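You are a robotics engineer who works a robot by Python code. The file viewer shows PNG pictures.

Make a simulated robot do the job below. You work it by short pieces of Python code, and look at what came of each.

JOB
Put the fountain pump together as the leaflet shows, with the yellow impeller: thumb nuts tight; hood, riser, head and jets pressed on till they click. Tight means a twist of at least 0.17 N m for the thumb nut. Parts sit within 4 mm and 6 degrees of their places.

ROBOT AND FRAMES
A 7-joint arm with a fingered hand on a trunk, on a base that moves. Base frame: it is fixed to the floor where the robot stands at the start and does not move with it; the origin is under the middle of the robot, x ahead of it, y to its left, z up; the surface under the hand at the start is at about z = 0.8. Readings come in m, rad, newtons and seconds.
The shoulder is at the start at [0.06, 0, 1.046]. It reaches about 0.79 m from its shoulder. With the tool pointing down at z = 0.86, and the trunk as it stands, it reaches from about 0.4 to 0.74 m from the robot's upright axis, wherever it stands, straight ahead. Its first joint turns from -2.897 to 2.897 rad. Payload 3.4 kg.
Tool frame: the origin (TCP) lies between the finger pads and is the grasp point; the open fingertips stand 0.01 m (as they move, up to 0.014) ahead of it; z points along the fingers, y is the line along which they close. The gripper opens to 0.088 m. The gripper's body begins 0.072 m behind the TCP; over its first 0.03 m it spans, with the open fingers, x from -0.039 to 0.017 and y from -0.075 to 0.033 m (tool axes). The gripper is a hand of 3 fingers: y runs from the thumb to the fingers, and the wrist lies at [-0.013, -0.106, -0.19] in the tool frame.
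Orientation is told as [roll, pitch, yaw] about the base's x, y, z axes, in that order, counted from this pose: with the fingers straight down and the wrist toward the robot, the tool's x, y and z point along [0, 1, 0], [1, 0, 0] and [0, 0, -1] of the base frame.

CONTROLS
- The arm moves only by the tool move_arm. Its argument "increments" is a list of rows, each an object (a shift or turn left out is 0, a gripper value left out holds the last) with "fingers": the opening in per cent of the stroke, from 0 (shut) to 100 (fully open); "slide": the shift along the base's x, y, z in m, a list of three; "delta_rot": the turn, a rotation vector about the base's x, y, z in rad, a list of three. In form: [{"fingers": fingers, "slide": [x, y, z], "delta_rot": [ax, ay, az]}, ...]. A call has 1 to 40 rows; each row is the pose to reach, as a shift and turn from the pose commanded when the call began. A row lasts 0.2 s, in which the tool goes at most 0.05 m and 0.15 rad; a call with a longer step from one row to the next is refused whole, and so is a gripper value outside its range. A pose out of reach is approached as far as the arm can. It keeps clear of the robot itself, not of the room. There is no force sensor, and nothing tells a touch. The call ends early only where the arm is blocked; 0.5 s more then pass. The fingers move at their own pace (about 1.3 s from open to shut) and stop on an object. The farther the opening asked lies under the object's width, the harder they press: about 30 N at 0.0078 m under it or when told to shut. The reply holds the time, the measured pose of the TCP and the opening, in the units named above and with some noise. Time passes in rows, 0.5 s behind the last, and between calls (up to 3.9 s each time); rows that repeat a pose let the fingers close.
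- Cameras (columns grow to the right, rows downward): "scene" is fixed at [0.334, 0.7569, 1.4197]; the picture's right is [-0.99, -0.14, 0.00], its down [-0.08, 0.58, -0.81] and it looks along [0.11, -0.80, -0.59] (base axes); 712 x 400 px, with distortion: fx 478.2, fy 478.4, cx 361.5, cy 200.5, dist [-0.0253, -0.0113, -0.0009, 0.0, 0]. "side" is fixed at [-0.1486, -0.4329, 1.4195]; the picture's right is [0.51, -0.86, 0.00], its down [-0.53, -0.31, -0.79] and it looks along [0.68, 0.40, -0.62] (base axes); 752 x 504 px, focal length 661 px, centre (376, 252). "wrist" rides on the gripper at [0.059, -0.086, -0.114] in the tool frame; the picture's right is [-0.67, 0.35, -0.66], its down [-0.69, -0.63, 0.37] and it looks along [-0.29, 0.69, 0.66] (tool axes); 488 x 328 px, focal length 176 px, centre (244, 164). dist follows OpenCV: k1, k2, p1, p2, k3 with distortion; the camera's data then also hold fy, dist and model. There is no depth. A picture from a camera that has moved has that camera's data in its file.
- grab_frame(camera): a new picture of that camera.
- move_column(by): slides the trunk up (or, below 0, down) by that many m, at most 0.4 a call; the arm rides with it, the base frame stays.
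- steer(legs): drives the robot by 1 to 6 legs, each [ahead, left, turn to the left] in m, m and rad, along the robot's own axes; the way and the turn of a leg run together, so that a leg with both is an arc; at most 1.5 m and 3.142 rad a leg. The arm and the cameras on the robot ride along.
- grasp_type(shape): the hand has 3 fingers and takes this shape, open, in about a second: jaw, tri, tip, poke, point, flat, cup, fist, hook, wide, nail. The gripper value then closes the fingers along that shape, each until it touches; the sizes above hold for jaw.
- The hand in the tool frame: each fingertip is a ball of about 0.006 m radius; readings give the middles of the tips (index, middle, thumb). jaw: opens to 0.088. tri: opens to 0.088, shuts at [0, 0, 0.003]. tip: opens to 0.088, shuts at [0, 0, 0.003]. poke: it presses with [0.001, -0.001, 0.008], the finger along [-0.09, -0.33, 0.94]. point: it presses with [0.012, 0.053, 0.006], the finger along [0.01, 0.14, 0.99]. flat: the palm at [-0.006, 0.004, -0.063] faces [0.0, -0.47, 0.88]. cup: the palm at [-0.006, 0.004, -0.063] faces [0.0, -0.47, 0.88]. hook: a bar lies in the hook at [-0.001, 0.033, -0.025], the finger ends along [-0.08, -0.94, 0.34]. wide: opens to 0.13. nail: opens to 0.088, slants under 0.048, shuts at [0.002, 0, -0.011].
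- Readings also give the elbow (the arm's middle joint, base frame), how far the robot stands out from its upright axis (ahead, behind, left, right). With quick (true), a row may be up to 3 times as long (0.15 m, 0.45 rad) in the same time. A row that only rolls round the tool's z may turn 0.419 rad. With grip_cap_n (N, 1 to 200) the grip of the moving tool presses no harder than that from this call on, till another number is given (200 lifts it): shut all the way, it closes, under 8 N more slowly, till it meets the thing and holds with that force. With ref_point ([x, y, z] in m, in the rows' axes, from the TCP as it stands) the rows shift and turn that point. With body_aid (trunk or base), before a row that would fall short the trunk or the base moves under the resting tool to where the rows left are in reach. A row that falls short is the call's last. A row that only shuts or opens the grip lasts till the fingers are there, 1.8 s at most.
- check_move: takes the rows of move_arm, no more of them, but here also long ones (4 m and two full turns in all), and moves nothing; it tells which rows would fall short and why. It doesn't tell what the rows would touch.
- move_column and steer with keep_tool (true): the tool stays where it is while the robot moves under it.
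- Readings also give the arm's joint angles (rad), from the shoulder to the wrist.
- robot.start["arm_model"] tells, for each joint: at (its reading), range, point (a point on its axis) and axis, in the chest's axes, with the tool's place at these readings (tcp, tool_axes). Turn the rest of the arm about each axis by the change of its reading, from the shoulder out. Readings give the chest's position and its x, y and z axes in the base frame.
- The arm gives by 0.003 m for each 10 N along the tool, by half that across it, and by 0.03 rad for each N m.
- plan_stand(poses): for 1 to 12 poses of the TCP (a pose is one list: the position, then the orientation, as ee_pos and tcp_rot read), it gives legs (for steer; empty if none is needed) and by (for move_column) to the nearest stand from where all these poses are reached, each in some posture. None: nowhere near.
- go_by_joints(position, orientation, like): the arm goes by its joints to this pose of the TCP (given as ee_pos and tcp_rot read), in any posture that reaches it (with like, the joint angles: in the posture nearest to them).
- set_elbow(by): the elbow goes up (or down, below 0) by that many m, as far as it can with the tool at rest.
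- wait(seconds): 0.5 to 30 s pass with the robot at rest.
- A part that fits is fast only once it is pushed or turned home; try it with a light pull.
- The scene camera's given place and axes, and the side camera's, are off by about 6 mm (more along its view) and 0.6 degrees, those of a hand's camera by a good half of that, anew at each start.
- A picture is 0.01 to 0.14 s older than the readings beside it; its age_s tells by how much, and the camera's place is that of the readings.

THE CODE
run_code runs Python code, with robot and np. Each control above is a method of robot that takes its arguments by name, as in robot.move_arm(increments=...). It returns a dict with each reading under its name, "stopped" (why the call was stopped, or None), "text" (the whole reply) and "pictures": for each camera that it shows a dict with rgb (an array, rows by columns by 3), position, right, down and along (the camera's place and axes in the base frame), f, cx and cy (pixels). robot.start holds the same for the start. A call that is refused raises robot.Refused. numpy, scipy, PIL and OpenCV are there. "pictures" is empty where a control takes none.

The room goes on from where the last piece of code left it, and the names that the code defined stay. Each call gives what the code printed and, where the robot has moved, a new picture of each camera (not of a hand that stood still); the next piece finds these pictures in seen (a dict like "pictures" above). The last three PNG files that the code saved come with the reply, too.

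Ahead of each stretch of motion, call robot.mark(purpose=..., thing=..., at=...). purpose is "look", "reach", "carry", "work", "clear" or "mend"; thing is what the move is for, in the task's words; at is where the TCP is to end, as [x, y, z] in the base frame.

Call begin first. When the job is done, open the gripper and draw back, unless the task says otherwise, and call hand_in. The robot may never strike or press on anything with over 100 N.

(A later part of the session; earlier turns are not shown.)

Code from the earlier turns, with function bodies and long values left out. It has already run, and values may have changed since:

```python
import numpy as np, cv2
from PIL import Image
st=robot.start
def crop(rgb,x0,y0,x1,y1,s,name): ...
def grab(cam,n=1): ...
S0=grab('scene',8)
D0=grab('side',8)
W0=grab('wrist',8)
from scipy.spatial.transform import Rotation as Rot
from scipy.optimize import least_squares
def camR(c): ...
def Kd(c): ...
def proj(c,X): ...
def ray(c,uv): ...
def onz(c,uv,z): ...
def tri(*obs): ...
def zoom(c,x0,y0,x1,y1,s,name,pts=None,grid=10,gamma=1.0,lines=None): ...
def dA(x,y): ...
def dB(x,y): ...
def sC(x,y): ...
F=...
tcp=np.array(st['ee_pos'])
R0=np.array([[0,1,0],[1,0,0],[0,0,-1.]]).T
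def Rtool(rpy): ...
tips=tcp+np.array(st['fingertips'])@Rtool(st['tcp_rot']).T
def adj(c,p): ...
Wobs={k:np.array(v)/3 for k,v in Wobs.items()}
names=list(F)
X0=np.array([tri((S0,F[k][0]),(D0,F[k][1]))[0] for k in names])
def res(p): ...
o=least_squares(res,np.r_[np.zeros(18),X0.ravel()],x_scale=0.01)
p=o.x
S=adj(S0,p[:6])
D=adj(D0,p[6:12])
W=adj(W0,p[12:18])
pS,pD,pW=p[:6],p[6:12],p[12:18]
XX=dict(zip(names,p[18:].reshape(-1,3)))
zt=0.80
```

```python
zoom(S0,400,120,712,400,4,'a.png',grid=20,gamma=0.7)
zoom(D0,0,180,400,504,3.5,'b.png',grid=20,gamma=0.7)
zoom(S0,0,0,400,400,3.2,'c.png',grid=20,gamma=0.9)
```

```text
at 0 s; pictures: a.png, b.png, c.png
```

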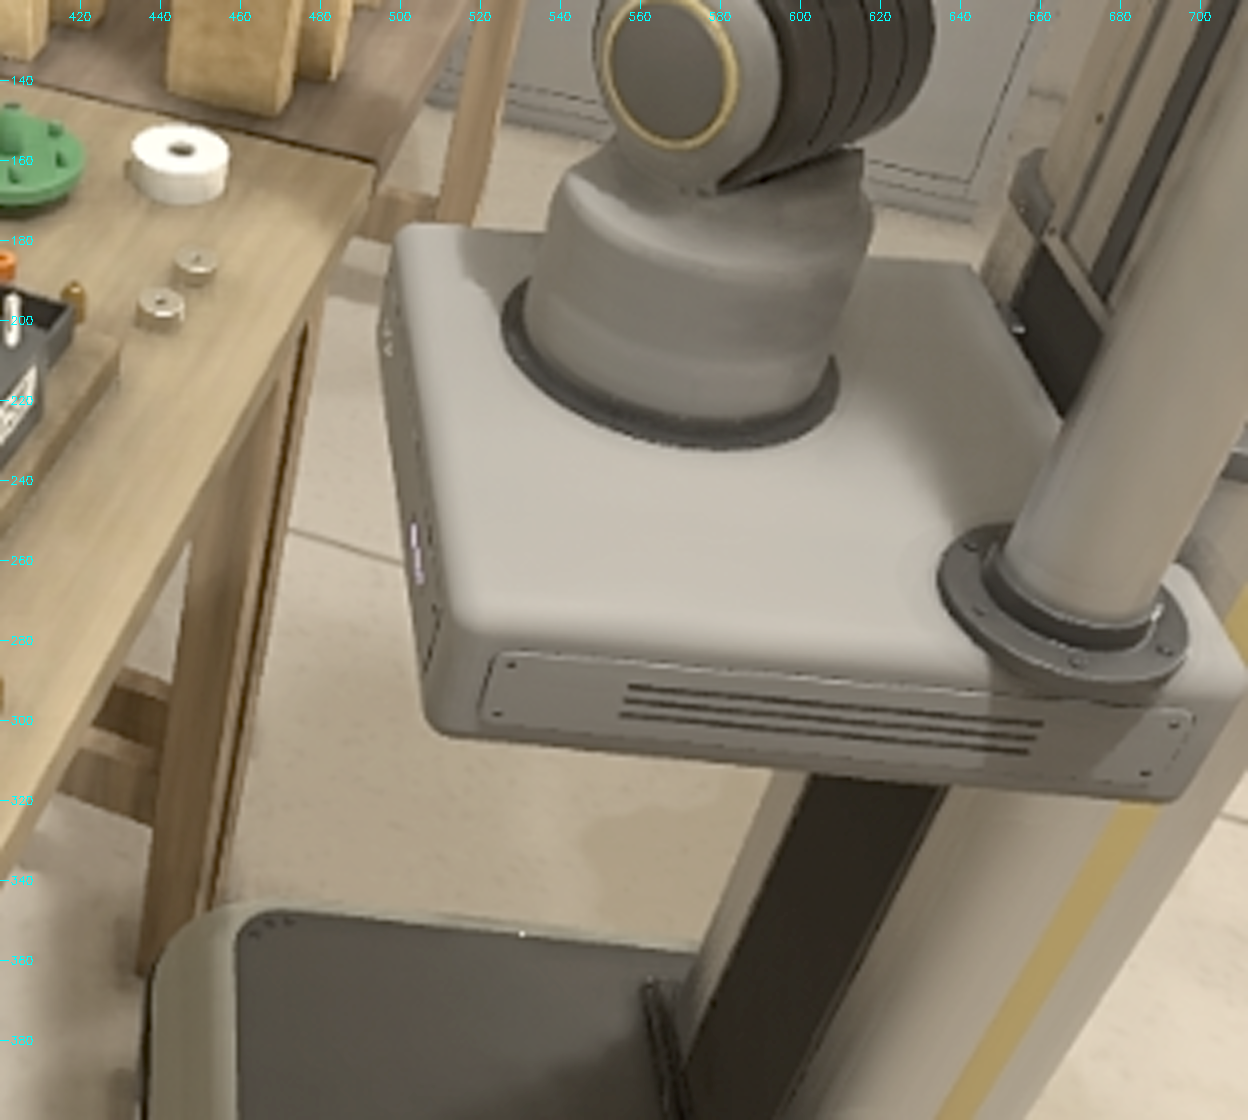

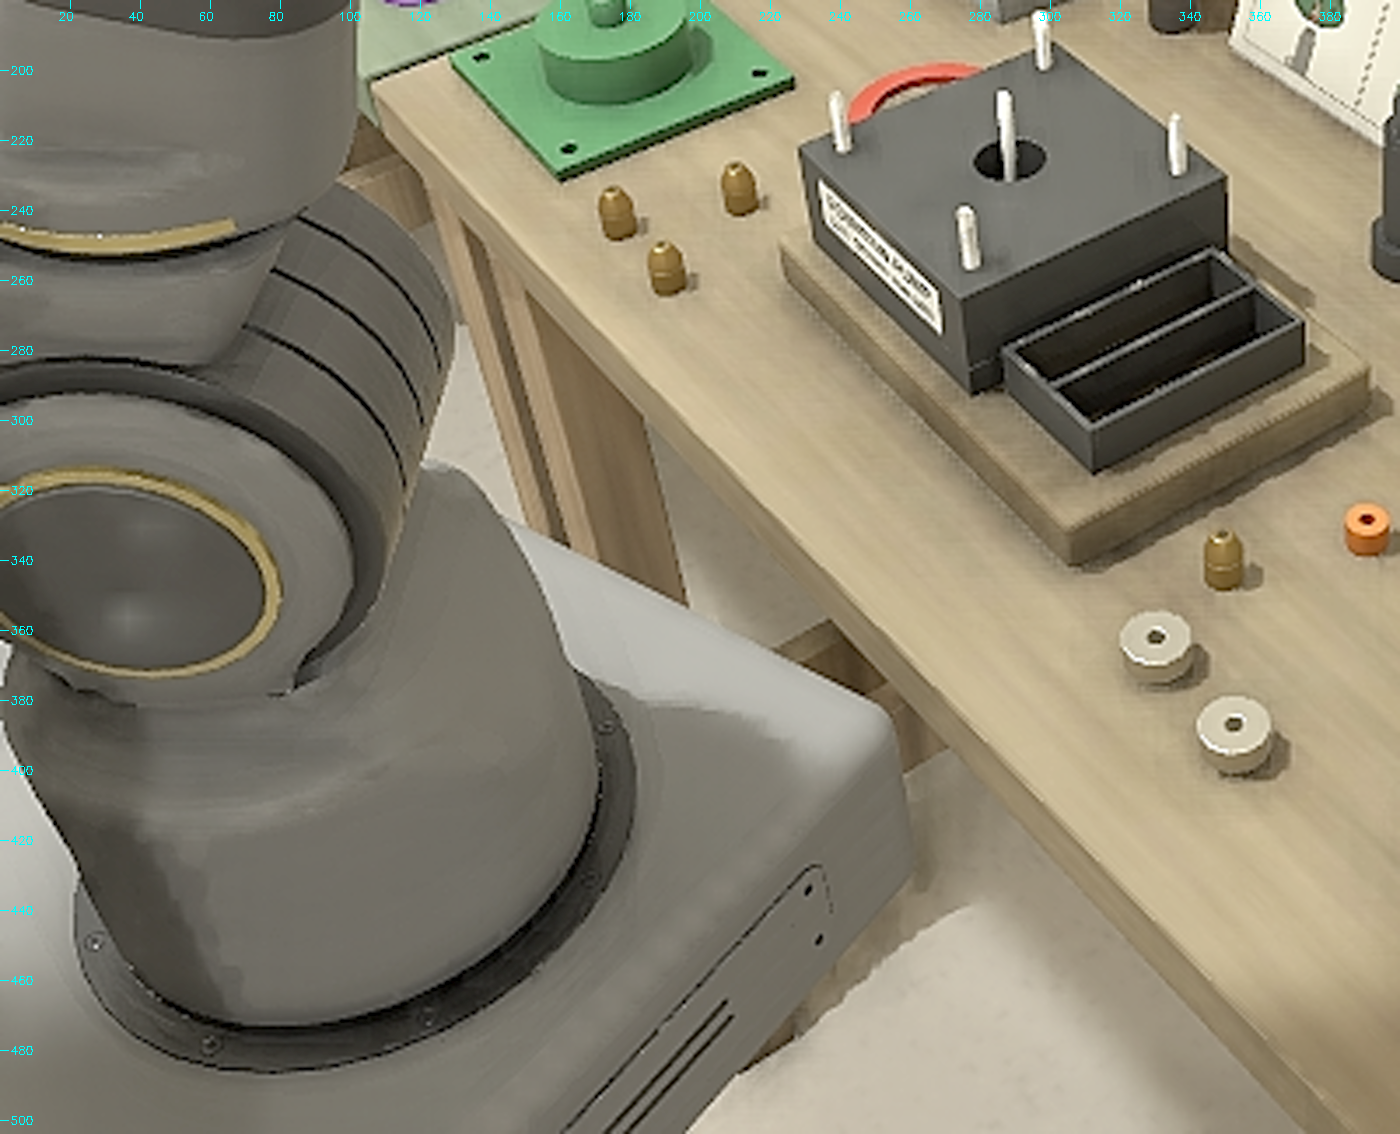

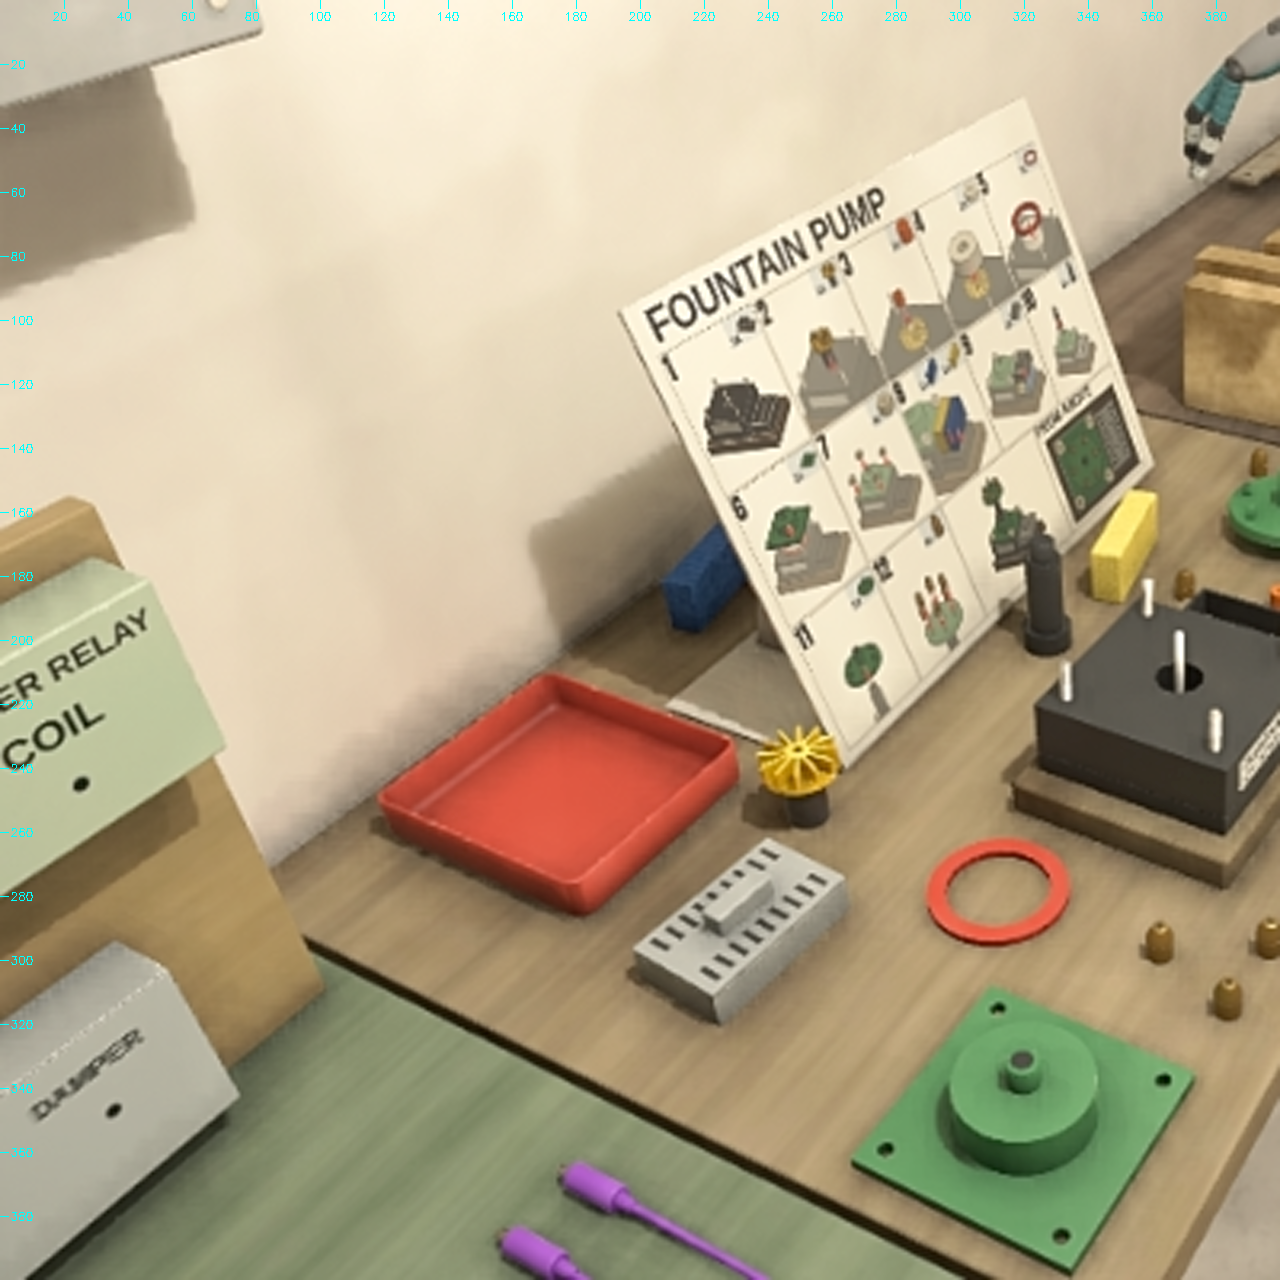

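```python
for n,c,uv,z in [('FL corner',D,(106,204),.8),('front',D,(300,412),.8),('front2',D,(395,498),.8),('FR',S,(493,163),.8),('frontS',S,(400,347),.8),('left',S,(97,293),.8),('left2',S,(280,398),.8),('right',D,(706,283),.8),('right2',D,(566,404),.8),('wallL',S,(86,271),.8),
 ('leg foot',S,(436,362),0),('plate_post',S,(237,200.5),.803),('post2',S,(243,203),.803),('tray',S,(181,285),.8),('tray2',S,(231,242),.8),('tray3',S,(121,256),.8),('panel',S,(101,309),.8)]:
    print(n,onz(c,uv,z))
print('plat FR',tri((S,(500,178)),(D,(253,386))))
for z in (.87,.88,.89): print(onz(S,(512,278),z),onz(S,(708,290),z),onz(S,(643,186),z))
for z in (.15,.2,.25,.3): print('base',onz(S,(442,352),z),onz(S,(437,395),z))
# arm model
AM=st['arm_model']; q0=np.array(AM['at']); ax=np.array(AM['axis']); ax/=np.linalg.norm(ax,axis=1)[:,None]; pt=np.array(AM['point']); rng=np.array(AM['range'])
def fk(q,full=False):
    R=np.eye(3);t=np.zeros(3);pts=[];axs=[]
    for i in range(7):
        pts.append(R@pt[i]+t);axs.append(R@ax[i])
        Ri=Rot.from_rotvec(ax[i]*(q[i]-q0[i])).as_matrix()
        t=t+R@(pt[i]-Ri@pt[i]);R=R@Ri
    p=R@np.array(AM['tcp'])+t; Rt=R@np.array(AM['tool_axes']).T
    return (p,Rt,np.array(pts),np.array(axs)) if full else (p,Rt)
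print(fk(np.zeros(7),True))
```

```text
FL corner [0.4004 0.4071 0.8   ]
front [ 0.2188 -0.1167  0.8   ]
front2 [ 0.18   -0.2641  0.8   ]
FR [ 0.1625 -0.2838  0.8   ]
frontS [0.3468 0.2872 0.8   ]
left [0.886 0.248 0.8  ]
left2 [0.508 0.397 0.8  ]
right [ 0.6978 -0.4811  0.8   ]
right2 [ 0.3866 -0.3772  0.8   ]
wallL [0.9392 0.1999 0.8   ]
leg foot [ 0.236  -0.2689 -0.    ]
plate_post [ 0.7331 -0.048   0.803 ]
post2 [ 0.7167 -0.0408  0.803 ]
tray [0.7452 0.2084 0.8   ]
tray2 [0.6979 0.084  0.8   ]
tray3 [0.8954 0.1522 0.8   ]
panel [0.8575 0.2811 0.8   ]
plat FR (array([ 0.1742, -0.0952,  0.8783]), [array([0., 0.]), array([ 0.1, -0.1])])
[0.1783 0.1846 0.87  ] [-0.1244  0.1734  0.87  ] [-0.1155 -0.1154  0.87  ]
[0.1812 0.1949 0.88  ] [-0.1161  0.184   0.88  ] [-0.1074 -0.0996  0.88  ]
[0.184  0.2053 0.89  ] [-0.1077  0.1945  0.89  ] [-0.0993 -0.0838  0.89  ]
base [ 0.2283 -0.2003  0.15  ] [ 0.2411 -0.0487  0.15  ]
base [ 0.2325 -0.1627  0.2   ] [ 0.2447 -0.0171  0.2   ]
base [ 0.2366 -0.1252  0.25  ] [0.2484 0.0145 0.25  ]
base [ 0.2407 -0.0876  0.3   ] [0.252  0.0461 0.3   ]
(array([0.0906, 0.0126, 0.7866]), array([[-0.0002, -0.7983,  0.6023],
       [ 1.    , -0.0002,  0.    ],
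       [ 0.0001,  0.6023,  0.7983]]), array([[ 0.0604, -0.0001, -0.1532],
       [ 0.0605, -0.0001,  0.0003],
       [ 0.0605, -0.0001,  0.0784],
       [ 0.0949, -0.0001,  0.2607],
       [ 0.0607, -0.0001,  0.3601],
       [ 0.0608, -0.0001,  0.5713],
       [ 0.0608, -0.0001,  0.6413]]), array([[-0.0005,  0.0001, -1.    ],
       [-0.0001,  1.    ,  0.    ],
       [ 0.0006, -0.0001,  1.    ],
       [-0.    ,  1.    ,  0.    ],
       [ 0.0006, -0.0001,  1.    ],
       [-0.0001,  1.    ,  0.0001],
       [ 0.0005, -0.0001,  1.    ]]))
at 0 s; pictures: none, as the robot has not moved
```

```python
for i in range(3):
    r=robot.grab_frame(camera='wrist'); w=r['pictures']['wrist']; print(r.keys() if i==0 else '',w['position'],w['along'],w['right'],w['age_s'])
print(robot.plan_stand(poses=[[0.6425,0.1125,0.84,0,0,0],[0.4275,0.0466,0.9,0,0,0],[0.272,-0.155,0.81,0,0,0],[0.2813,-0.2614,0.815,0,0,0],[0.466,0.31,0.83,0,0,0]]))
print(robot.check_move(increments=[{'slide':[0.237,0.4,-0.1]},{'slide':[0.237,0.4,-0.22]},{'slide':[0.022,0.334,-0.12]},{'slide':[-0.025,0.143,-0.25]},{'slide':[-0.124,0.026,-0.25]}]))
print([m for m in dir(robot) if not m.startswith('_')])
```

```text
dict_keys(['stopped', 'text', 'taken', 'pictures']) [ 0.3218 -0.2279  1.176 ] [ 0.6945 -0.2848 -0.6607] [ 0.3488 -0.6699  0.6554] 0.014
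 [ 0.3218 -0.2279  1.176 ] [ 0.6945 -0.2848 -0.6607] [ 0.3488 -0.6699  0.6554] 0.014
 [ 0.3218 -0.2279  1.176 ] [ 0.6945 -0.2848 -0.6607] [ 0.3488 -0.6699  0.6554] 0.014
{'stopped': None, 'text': 'legs: [[0.0, 0.075, 0.0]]\nby: 0.0', 'legs': [[0.0, 0.075, 0.0]], 'by': 0.0, 'pictures': {}}
{'stopped': None, 'text': 'every row is in reach\nfingertips at the last pose, as now bent (base frame): [[0.331, -0.256, 0.811], [0.332, -0.27, 0.81], [0.232, -0.261, 0.812]]', 'every row is in reach': '', 'fingertips at the last pose, as now bent (base frame)': [[0.331, -0.256, 0.811], [0.332, -0.27, 0.81], [0.232, -0.261, 0.812]], 'pictures': {}}
['Refused', 'start']
at 0 s; pictures: scene, wrist, side
```

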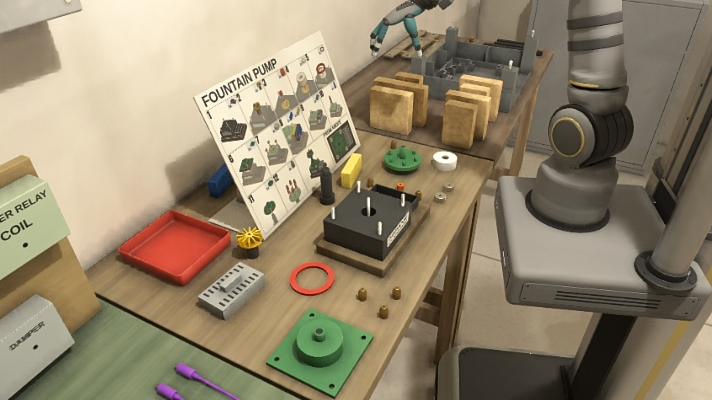

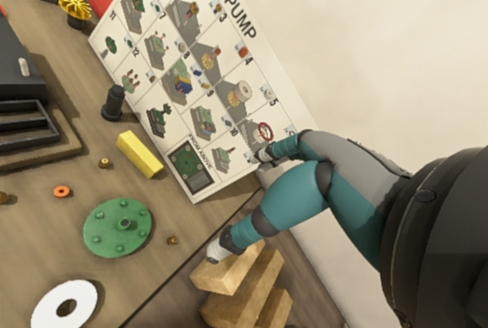

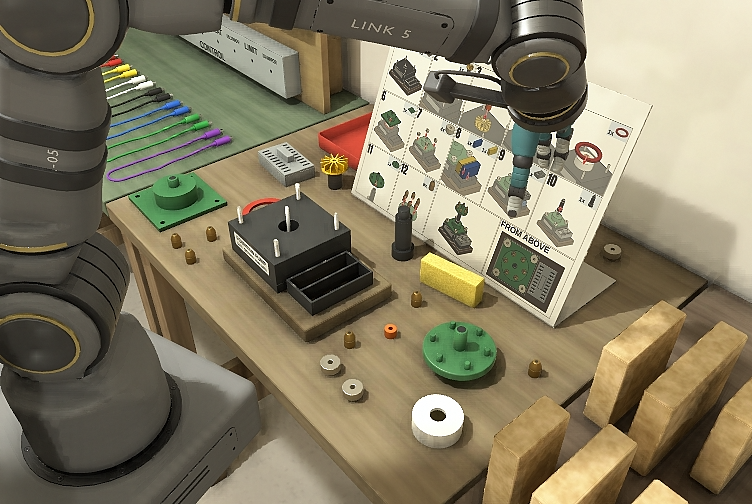

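```python
def circ(cx,cy,z,r,n=48):
    a=np.linspace(0,2*np.pi,n+1); return np.stack([cx+r*np.cos(a),cy+r*np.sin(a),np.full(n+1,z)],1)
def panel(c,ctr,half,curves=None,size=480,gamma=.8,pts=None):
    uv=proj(c,ctr)[0]; d=(np.array(ctr)-c['position'])@camR(c)[2]; h=half*c['f']/d
    s=size/(2*h); x0,y0=uv-h
    M=np.array([[s,0,-(x0-.5)*s-.5],[0,s,-(y0-.5)*s-.5]])
    im=cv2.warpAffine(c['rgb'],M,(size,size),flags=cv2.INTER_CUBIC)
    im=np.ascontiguousarray((255*(im/255.)**gamma).astype(np.uint8))
    for C in (curves or []):
        q=np.round(((proj(c,C)-[x0,y0])*s-.5)*16).astype(np.int32); cv2.polylines(im,[q],False,(255,0,255),1,cv2.LINE_AA,4)
    if pts is not None:
        for q in (proj(c,pts)-[x0,y0])*s-.5: cv2.circle(im,(int(round(q[0]*16)),int(round(q[1]*16))),32,(0,255,255),-1,cv2.LINE_AA,4)
    cv2.putText(im,f'{x0:.1f},{y0:.1f} x{s:.2f}',(4,14),0,.45,(0,255,255),1)
    return im
def sheet(rows,name):
    Image.fromarray(np.vstack([np.hstack(r) for r in rows])).save(name)
def cyl(c,prof): return [circ(c[0],c[1],z,r) for r,z in prof]
M={'imp':((0.6425,0.1125),[(.0105,.8),(.0225,.831),(.0225,.834),(.0225,.8505),(.003,.8505)],.04),
'bush':((0.3805,-0.1448),[(.008,.8),(.008,.811),(.003,.811)],.02),
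'cap':((0.2813,-0.2614),[(.028,.8),(.028,.8213),(.009,.8213)],.04),
'nut':((0.2913,-0.1109),[(.012,.804),(.012,.813),(.003,.813)],.025),
'jet':((0.4489,-0.1464),[(.007,.8),(.007,.812),(.003,.821)],.02),
'head':((0.3842,-0.2393),[(.042,.820),(.042,.83),(.0075,.83),(.0075,.854)],.055)}
for i,ks in enumerate([['imp','bush'],['cap','nut'],['jet','head']]):
    sheet([[panel(c,[*M[k][0],np.mean([z for r,z in M[k][1]])],M[k][2],cyl(*M[k][:2])) for c in (S,D,W)] for k in ks],f'{"abc"[i]}.png')
```

```text
at 0 s; pictures: a.png, b.png, c.png
```

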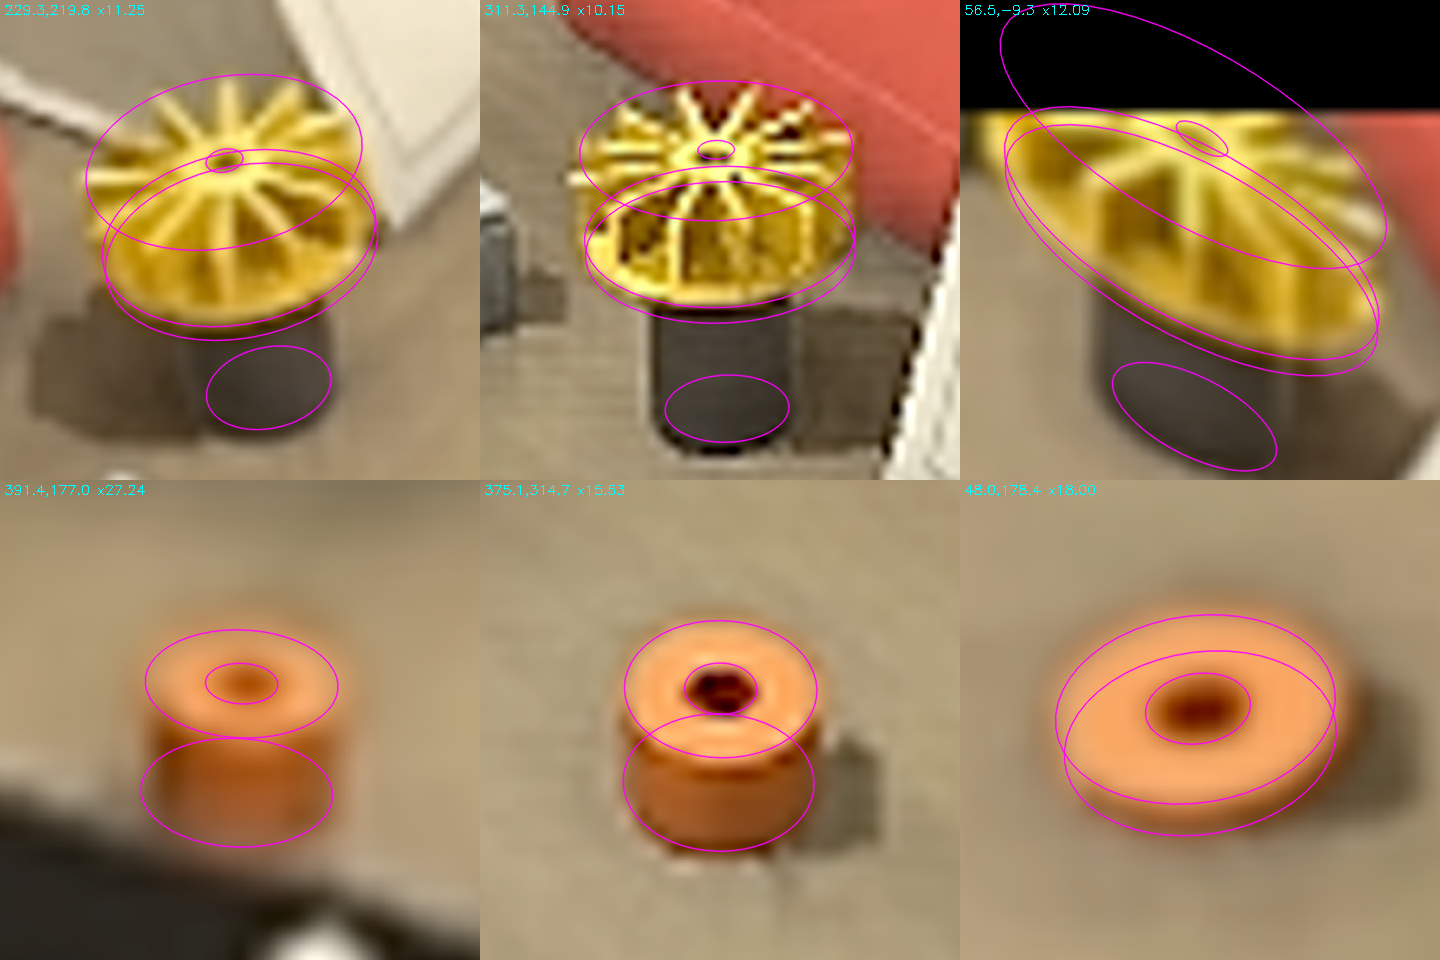

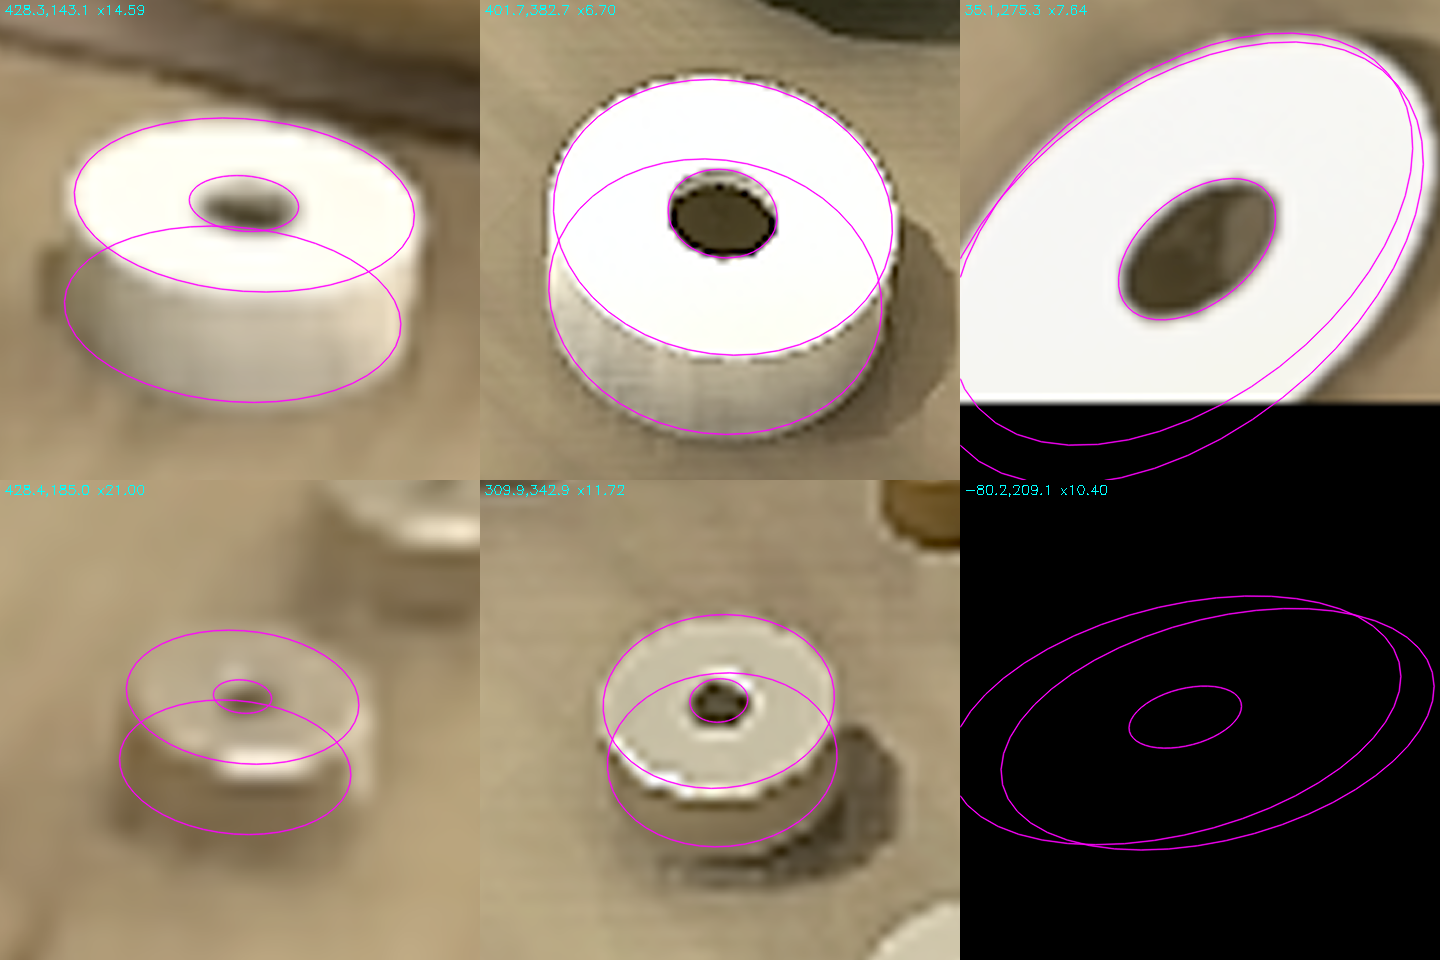

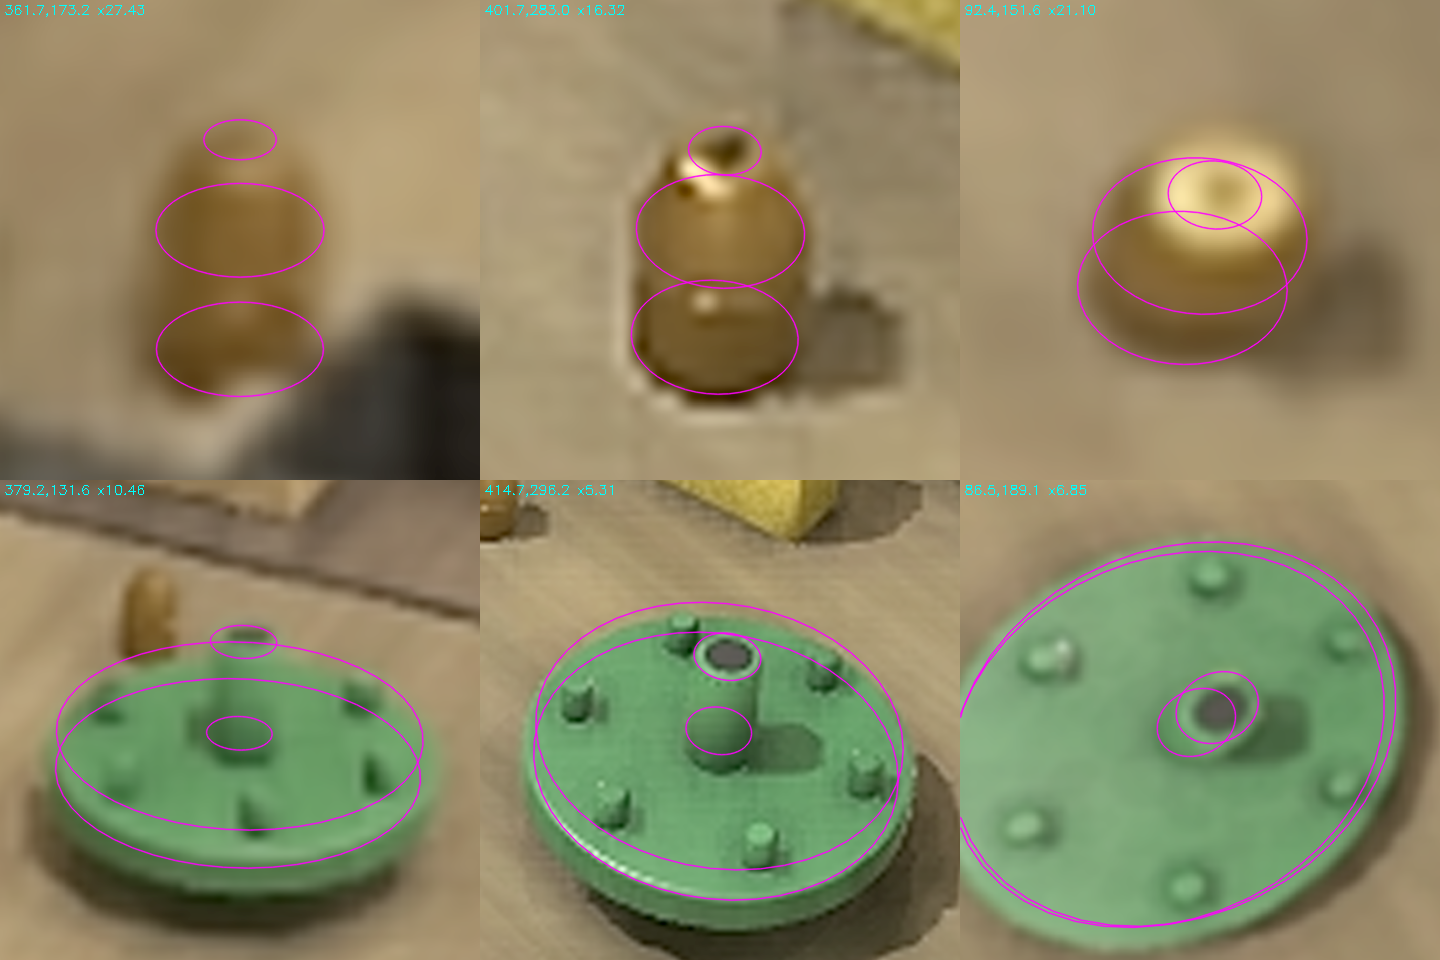

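```python
TH=np.radians(-19.0); U=np.array([np.cos(TH),np.sin(TH),0]); V=np.array([-np.sin(TH),np.cos(TH),0]); Z=np.array([0,0,1.])
def uvz(u,v,z): return U*u+V*v+Z*z
def touv(p): p=np.array(p); return np.stack([p@U,p@V,p@Z],-1)
def RY(deg,pitch=0,roll=0): return Rtool(np.radians([roll,pitch,deg]))
def rpy(R): return Rot.from_matrix(R@R0.T).as_euler('xyz')
class C: pass
cmd=C(); cmd.p=np.array(st['ee_pos']); cmd.R=RY(0); cmd.f=100.; last=st; LOG=[]
def dense(wps,p0,Rs,blend):
    # wps: dict(p,R,v(max m/row),b(blend m),f)
    P=[p0]+[np.array(w['p'],float) for w in wps]; RR=[Rs]
    for w in wps: RR.append(w.get('R',RR[-1]))
    n=len(wps); rv=[Rot.from_matrix(RR[i+1]@RR[i].T).as_rotvec() for i in range(n)]
    L=[max(np.linalg.norm(P[i+1]-P[i]),np.linalg.norm(rv[i])*0.33,1e-6) for i in range(n)]
    b=[0]+[min(wps[i].get('b',blend),L[i]*(.5 if i>0 else .9),L[i+1]*(.5 if i<n-2 else .9)) for i in range(n-1)]+[0]
    cum=np.r_[0,np.cumsum(L)]; ss=np.linspace(0,cum[-1],max(60,int(cum[-1]/0.001)))
    def ramp(x,bb): return max(x,0) if (bb<1e-9 or abs(x)>=bb) else (x+bb)**2/(4*bb)
    out=[]
    for s in ss:
        a=[(ramp(s-cum[i],b[i])-ramp(s-cum[i+1],b[i+1]))/L[i] for i in range(n)]
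        p=P[0]+sum(a[i]*(P[i+1]-P[i]) for i in range(n)); R=RR[0]
        for i in range(n):
            if a[i]>0 and rv[i].any(): R=Rot.from_rotvec(rv[i]*a[i]).as_matrix()@R
        k=min(n-1,max(0,np.searchsorted(cum,s)-1)); out.append((p,R,k))
    return out
def plan(wps,blend=0.04,acc=0.014,p0=None,Rs=None):
    d=dense(wps,cmd.p if p0 is None else p0,cmd.R if Rs is None else Rs,blend); N=len(d)
    ds=np.array([max(np.linalg.norm(d[i+1][0]-d[i][0]),Rot.from_matrix(d[i+1][1]@d[i][1].T).magnitude()*0.33,1e-9) for i in range(N-1)])
    v=np.array([wps[k].get('v',0.045) for _,_,k in d]); v[0]=min(v[0],.006); v[-1]=min(v[-1],.003)
    for i in range(N-1): v[i+1]=min(v[i+1],np.sqrt(v[i]**2+2*acc*ds[i]))
    for i in range(N-2,-1,-1): v[i]=min(v[i],np.sqrt(v[i+1]**2+2*acc*.7*ds[i]))
    t=np.r_[0,np.cumsum(ds/((v[1:]+v[:-1])/2))]; n=max(1,int(np.ceil(t[-1]))); rows=[]
    for j in range(1,n+1):
        x=np.interp(t[-1]*j/n,t,np.arange(N)); i=min(int(x),N-2); a=x-i
        p=d[i][0]*(1-a)+d[i+1][0]*a; R=Rot.from_rotvec(Rot.from_matrix(d[i+1][1]@d[i][1].T).as_rotvec()*a).as_matrix()@d[i][1]
        rows.append((p,R,wps[d[i][2]].get('f')))
    return rows
def incs(rows):
    out=[]
    for p,R,f in rows:
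        e={'slide':[float(x) for x in p-cmd.p],'delta_rot':[float(x) for x in Rot.from_matrix(R@cmd.R.T).as_rotvec()]}
        if f is not None: e['fingers']=float(f)
        out.append(e)
    return out
def show(r):
    print('t',r['t'],'ee',r['ee_pos'],'err mm',np.round((np.array(r['ee_pos'])-cmd.p)*1e3,1),'rot err',np.round(Rot.from_matrix(Rtool(r['tcp_rot'])@cmd.R.T).as_rotvec(),3),'w',r['gripper_width'],'stopped',r['stopped'])
    print('   q',r['joint angles'],'elbow',r['elbow'],'chest z',r['chest position'][2],'tips',r['fingertips'])
def run(rows,**kw):
    global last
    while rows:
        part,rows=rows[:40],rows[40:]
        r=robot.move_arm(increments=incs(part),**kw); last=r
        cmd.p,cmd.R=part[-1][0].copy(),part[-1][1].copy()
        for _,_,f in part:
            if f is not None: cmd.f=f
        LOG.append((cmd.p.copy(),cmd.R.copy(),r)); show(r)
        if r['stopped']: print(r['text']); break
    return r
def go(wps,blend=.04,acc=.014,**kw): return run(plan(wps,blend,acc),**kw)
def grip(f,**kw): return run([(cmd.p,cmd.R,f)],**kw)
def chk(rows):
    if len(rows)>40: rows=rows[1::2]+[rows[-1]]
    return robot.check_move(increments=incs(rows))['text']
def pct(w): return float(np.clip(w/0.088*100,0,100))
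def mark(p,t,at): robot.mark(purpose=p,thing=t,at=[float(round(x,4)) for x in at])
# hand spheres (tool frame)
def seg(a,b,r,n): return [(*(np.array(a)+(np.array(b)-np.array(a))*t),r) for t in np.linspace(0,1,n)]
def hand(w=0.088):
    h=w/2+.006; s=[]
    for x in (.005,-.009):
        k=max(h+.002,.03)
        s+=seg((x,h,.003),(x,k,-.032),.007,4)+seg((x*1.4,k,-.032),(x*1.6,.022,-.068),.009,4)
    s+=seg((0,-h,.003),(0,-max(h,.022)+.006,-.04),.007,4)+seg((0,-max(h,.022)+.006,-.04),(0,-.028,-.075),.013,4)
    s+=seg((-.008,.012,-.075),(-.013,-.04,-.10),.024,4)+seg((-.013,-.05,-.115),(-.013,-.106,-.19),.043,4)
    s+=seg((.02,-.075,-.13),(.062,-.092,-.12),.012,3)+[(.064,-.092,-.12,.021)]
    return np.array(s)
def box(c,half,R=np.eye(3)): return (np.array(c,float),np.array(half,float),np.array(R,float))
RT=np.array([U,V,Z]).T
def tbox(u0,u1,v0,v1,z0,z1): return box(uvz((u0+u1)/2,(v0+v1)/2,(z0+z1)/2),[(u1-u0)/2,(v1-v0)/2,(z1-z0)/2],RT)
lean=np.radians(20); RL=RT@Rot.from_rotvec([0,lean,0]).as_matrix()
OB={'leaflet':box(uvz(.577+.052,.065,.8+.143),[.003,.212,.153],RL),'strut':tbox(.66,.712,-.065,.195,.8,.95),'wall':tbox(.826,1.0,-1,1.5,0,2),
'tray':tbox(.632,.80,.305,.45,.8,.826),'pump':tbox(.325,.455,.118,.25,.8,.874),'riser':box([.535,-.04,.843],[.013,.013,.043]),'blocks':tbox(.33,.66,-.55,-.235,.8,.92),'panel':tbox(.70,.83,.535,1.1,.8,1.15)}
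def sd(b,X):
    q=np.abs((X-b[0])@b[2])-b[1]; return np.linalg.norm(np.maximum(q,0),axis=1)+np.minimum(q.max(1),0)
def clear(rows,w=.088,skip=()):
    H=hand(w); o={}
    for i,(p,R,_) in enumerate(rows):
        X=p+H[:,:3]@R.T
        for k,b in OB.items():
            if k in skip: continue
            d=(sd(b,X)-H[:,3]).min()
            if d<o.get(k,(9,))[0]: o[k]=(round(d,3),i)
    return {k:v for k,v in o.items() if v[0]<.05}
print('riser',tri((S,(326,168.5)),(D,(404.5,208.5))))
imp=np.array([.6415,.1130,.846])
wps=[dict(p=[.50,.09,1.0],R=RY(-10),f=pct(.066),b=.12),dict(p=imp+[-.008,.004,.05],R=RY(-20))]
rows=plan(wps); print(len(rows),clear(rows,.066),chk(rows))
print(clear([(imp,RY(-20),0)],.066))
```

```text
riser (array([ 0.5347, -0.0786,  0.883 ]), [array([-0. , -0.1]), array([-0.1,  0.1])])
16 {'leaflet': (np.float64(0.023), 15)} every row is in reach
fingertips at the last pose, as now bent (base frame): [[0.682, 0.105, 0.894], [0.679, 0.092, 0.893], [0.588, 0.134, 0.895]]
{'leaflet': (np.float64(0.016), 0), 'tray': (np.float64(0.022), 0)}
at 0 s; pictures: scene, wrist, side
```

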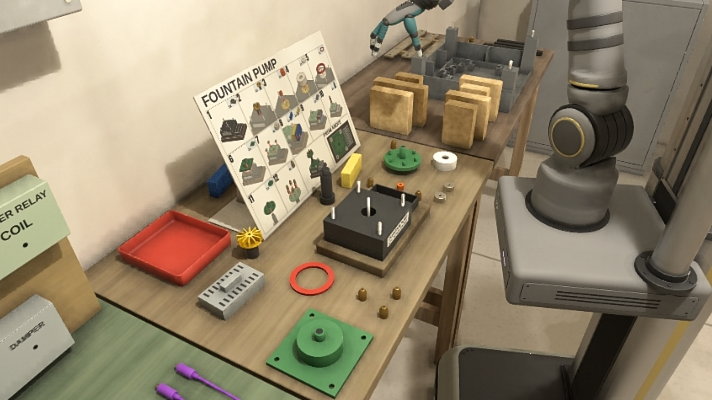

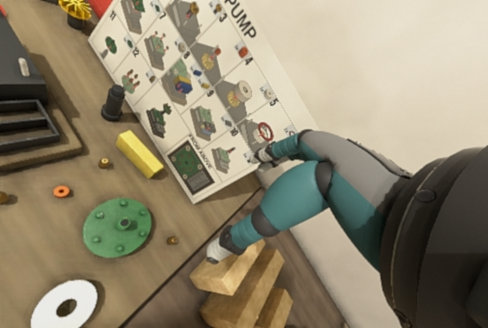

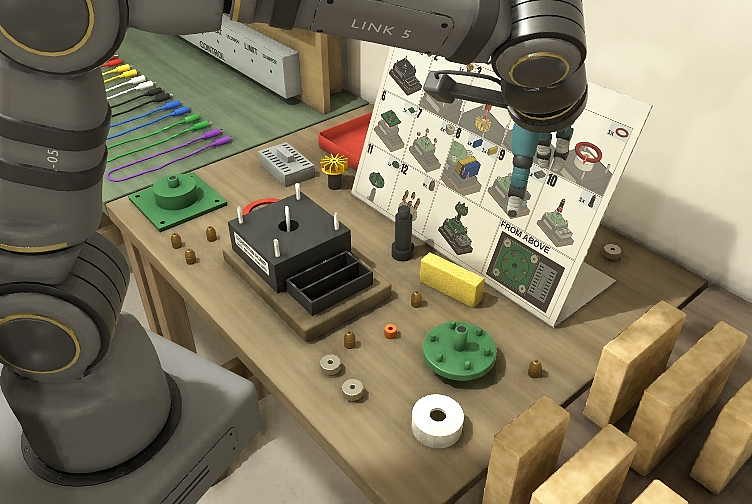

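```python
mark('reach','yellow impeller',imp)
r=run(rows)
SN={}
def snap(name,n=(2,2,6)):
    s=grab('scene',n[0]);d=grab('side',n[1]);w=grab('wrist',n[2])
    for c in (s,d,w): c.pop('fr')
    SN[name]=dict(S=s,D=d,W=w,r=last,p=cmd.p.copy(),R=cmd.R.copy())
    return adj(s,pS),adj(d,pD),adj(w,pW)
s,d,w=snap('imp_pre')
zoom(w,0,0,488,328,3,'a.png',grid=20,pts=proj(w,np.array(list(XX.values()))))
Rt=Rtool(last['tcp_rot']); wr=SN['imp_pre']['W']
print((wr['position']-last['ee_pos'])@Rt, camR(wr)@Rt); print((W0['position']-st['ee_pos'])@Rtool(st['tcp_rot']),camR(W0)@Rtool(st['tcp_rot']))
```

```text
t 4.2 ee [0.6347, 0.1178, 0.8944] err mm [ 1.2  0.8 -1.6] rot err [-0.004  0.    -0.001] w 0.0654 stopped None
   q [0.052, 0.834, 0.536, 1.325, -1.15, 0.796, 1.318] elbow [0.2737, 0.0041, 1.1965] chest z 1.0439 tips [[0.0049, 0.0385, 0.0028], [-0.0091, 0.039, 0.0026], [-0.0006, -0.0405, 0.0026]]
[ 0.0598 -0.086  -0.1137] [[-0.6702  0.3502 -0.6544]
 [-0.6854 -0.6302  0.3647]
 [-0.2847  0.693   0.6623]]
[ 0.0595 -0.0835 -0.1135] [[-0.6695  0.3495 -0.6554]
 [-0.6863 -0.6286  0.3659]
 [-0.2841  0.6948  0.6607]]
at 4 s; pictures: scene, wrist, side, a.png
```

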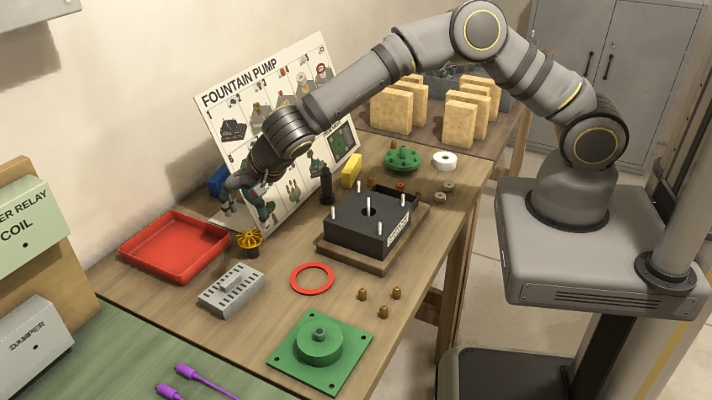

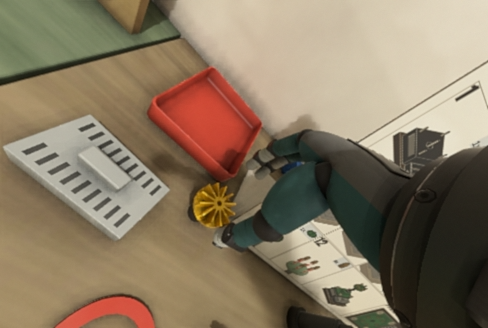

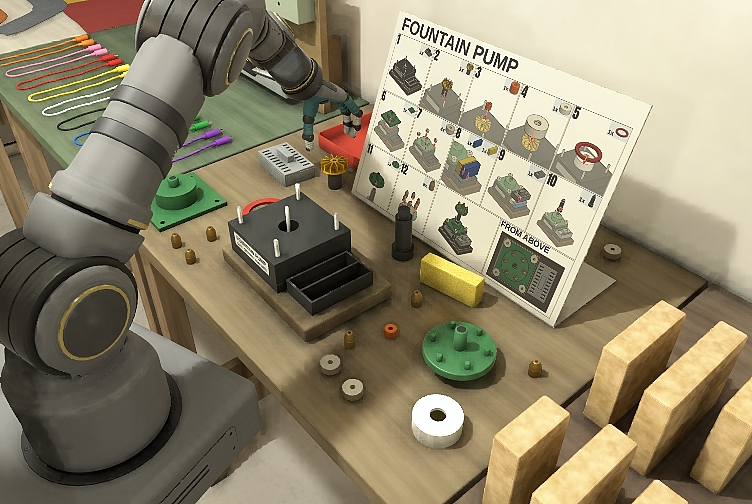

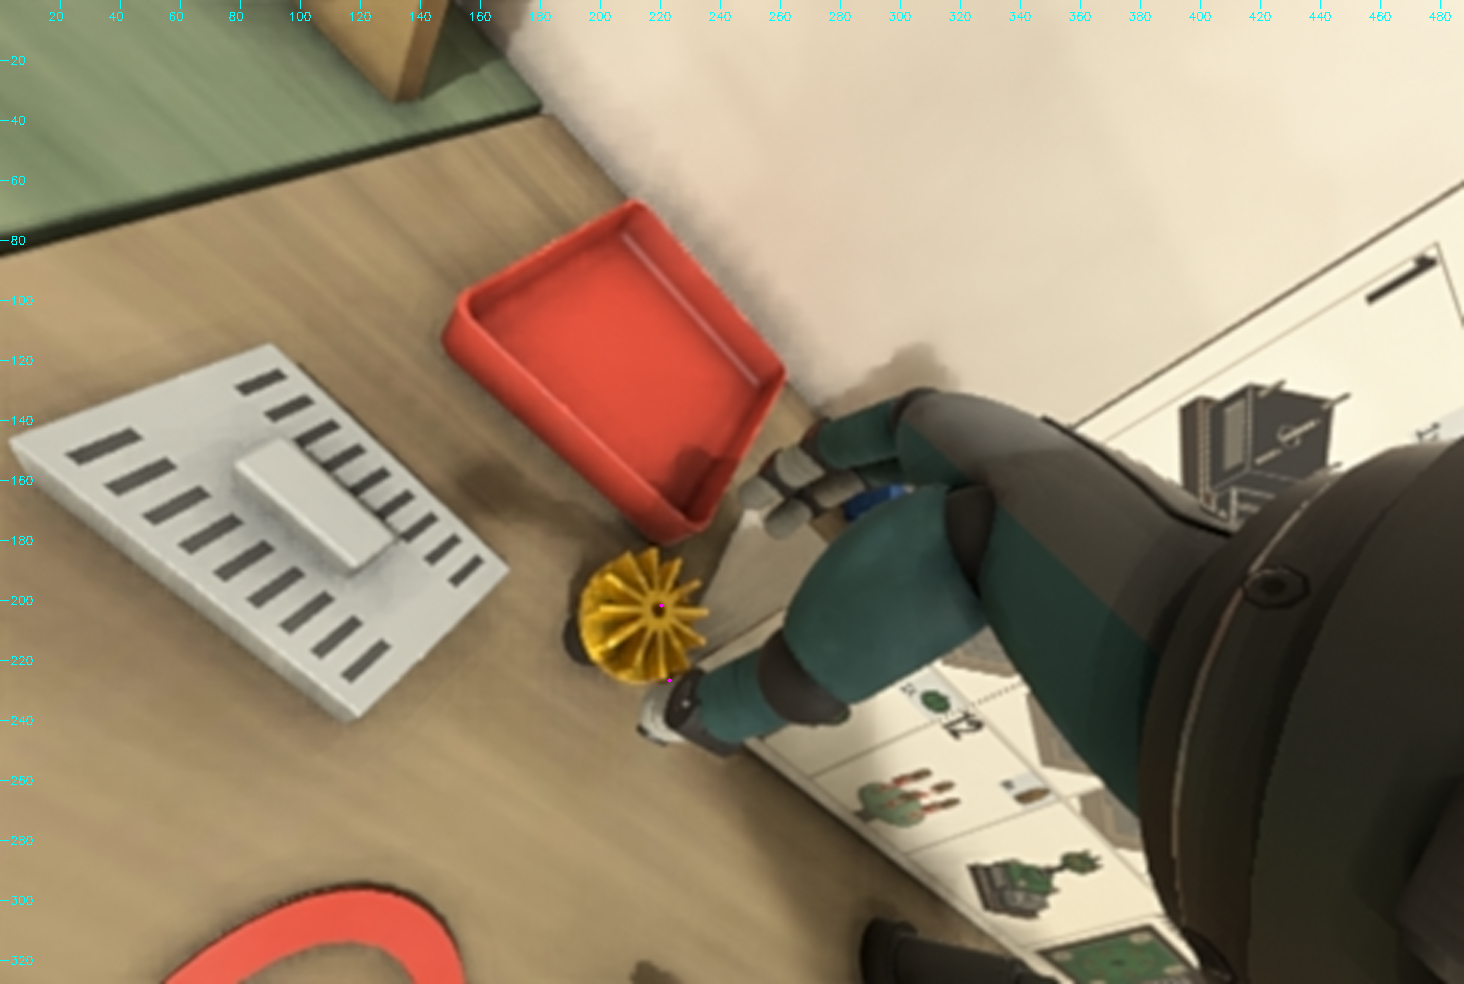

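```python
print(last['pictures'].keys(),[ (k,v['position']) for k,v in last['pictures'].items()], SN['imp_pre']['W']['position'])
print(onz(w,(219.5,203),.850),onz(SN['imp_pre']['W'],(219.5,203),.850))
def tipsw(r,p=None,R=None):
    return np.array(r['ee_pos'] if p is None else p)+np.array(r['fingertips'])@(Rtool(r['tcp_rot']) if R is None else R).T
def ball(c,X,r=.006):
    a=np.linspace(0,2*np.pi,33); v=X-c['position']; v/=np.linalg.norm(v); e1=np.cross(v,[0,0,1.]);e1/=np.linalg.norm(e1);e2=np.cross(v,e1)
    return X+r*(np.outer(np.cos(a),e1)+np.outer(np.sin(a),e2))
T=tipsw(last)
prof=[(.012,.8),(.023,.834),(.023,.837),(.023,.850),(.003,.850)]
sheet([[panel(c,[.638,.115,.865],.065,cyl((.6415,.113),prof)+[ball(c,x) for x in T],size=700) for c in (s,d)]],'a.png')
sheet([[panel(w,[.638,.115,.875],.06,cyl((.6415,.113),prof)+[ball(w,x) for x in T],size=900)]],'b.png')
zoom(d,350,0,670,330,4,'c.png',grid=0)
```

```text
dict_keys([]) [] [0.5745 0.2039 1.0078]
[0.641  0.1129 0.85  ] [0.6418 0.1094 0.85  ]
at 4 s; pictures: a.png, b.png, c.png
```

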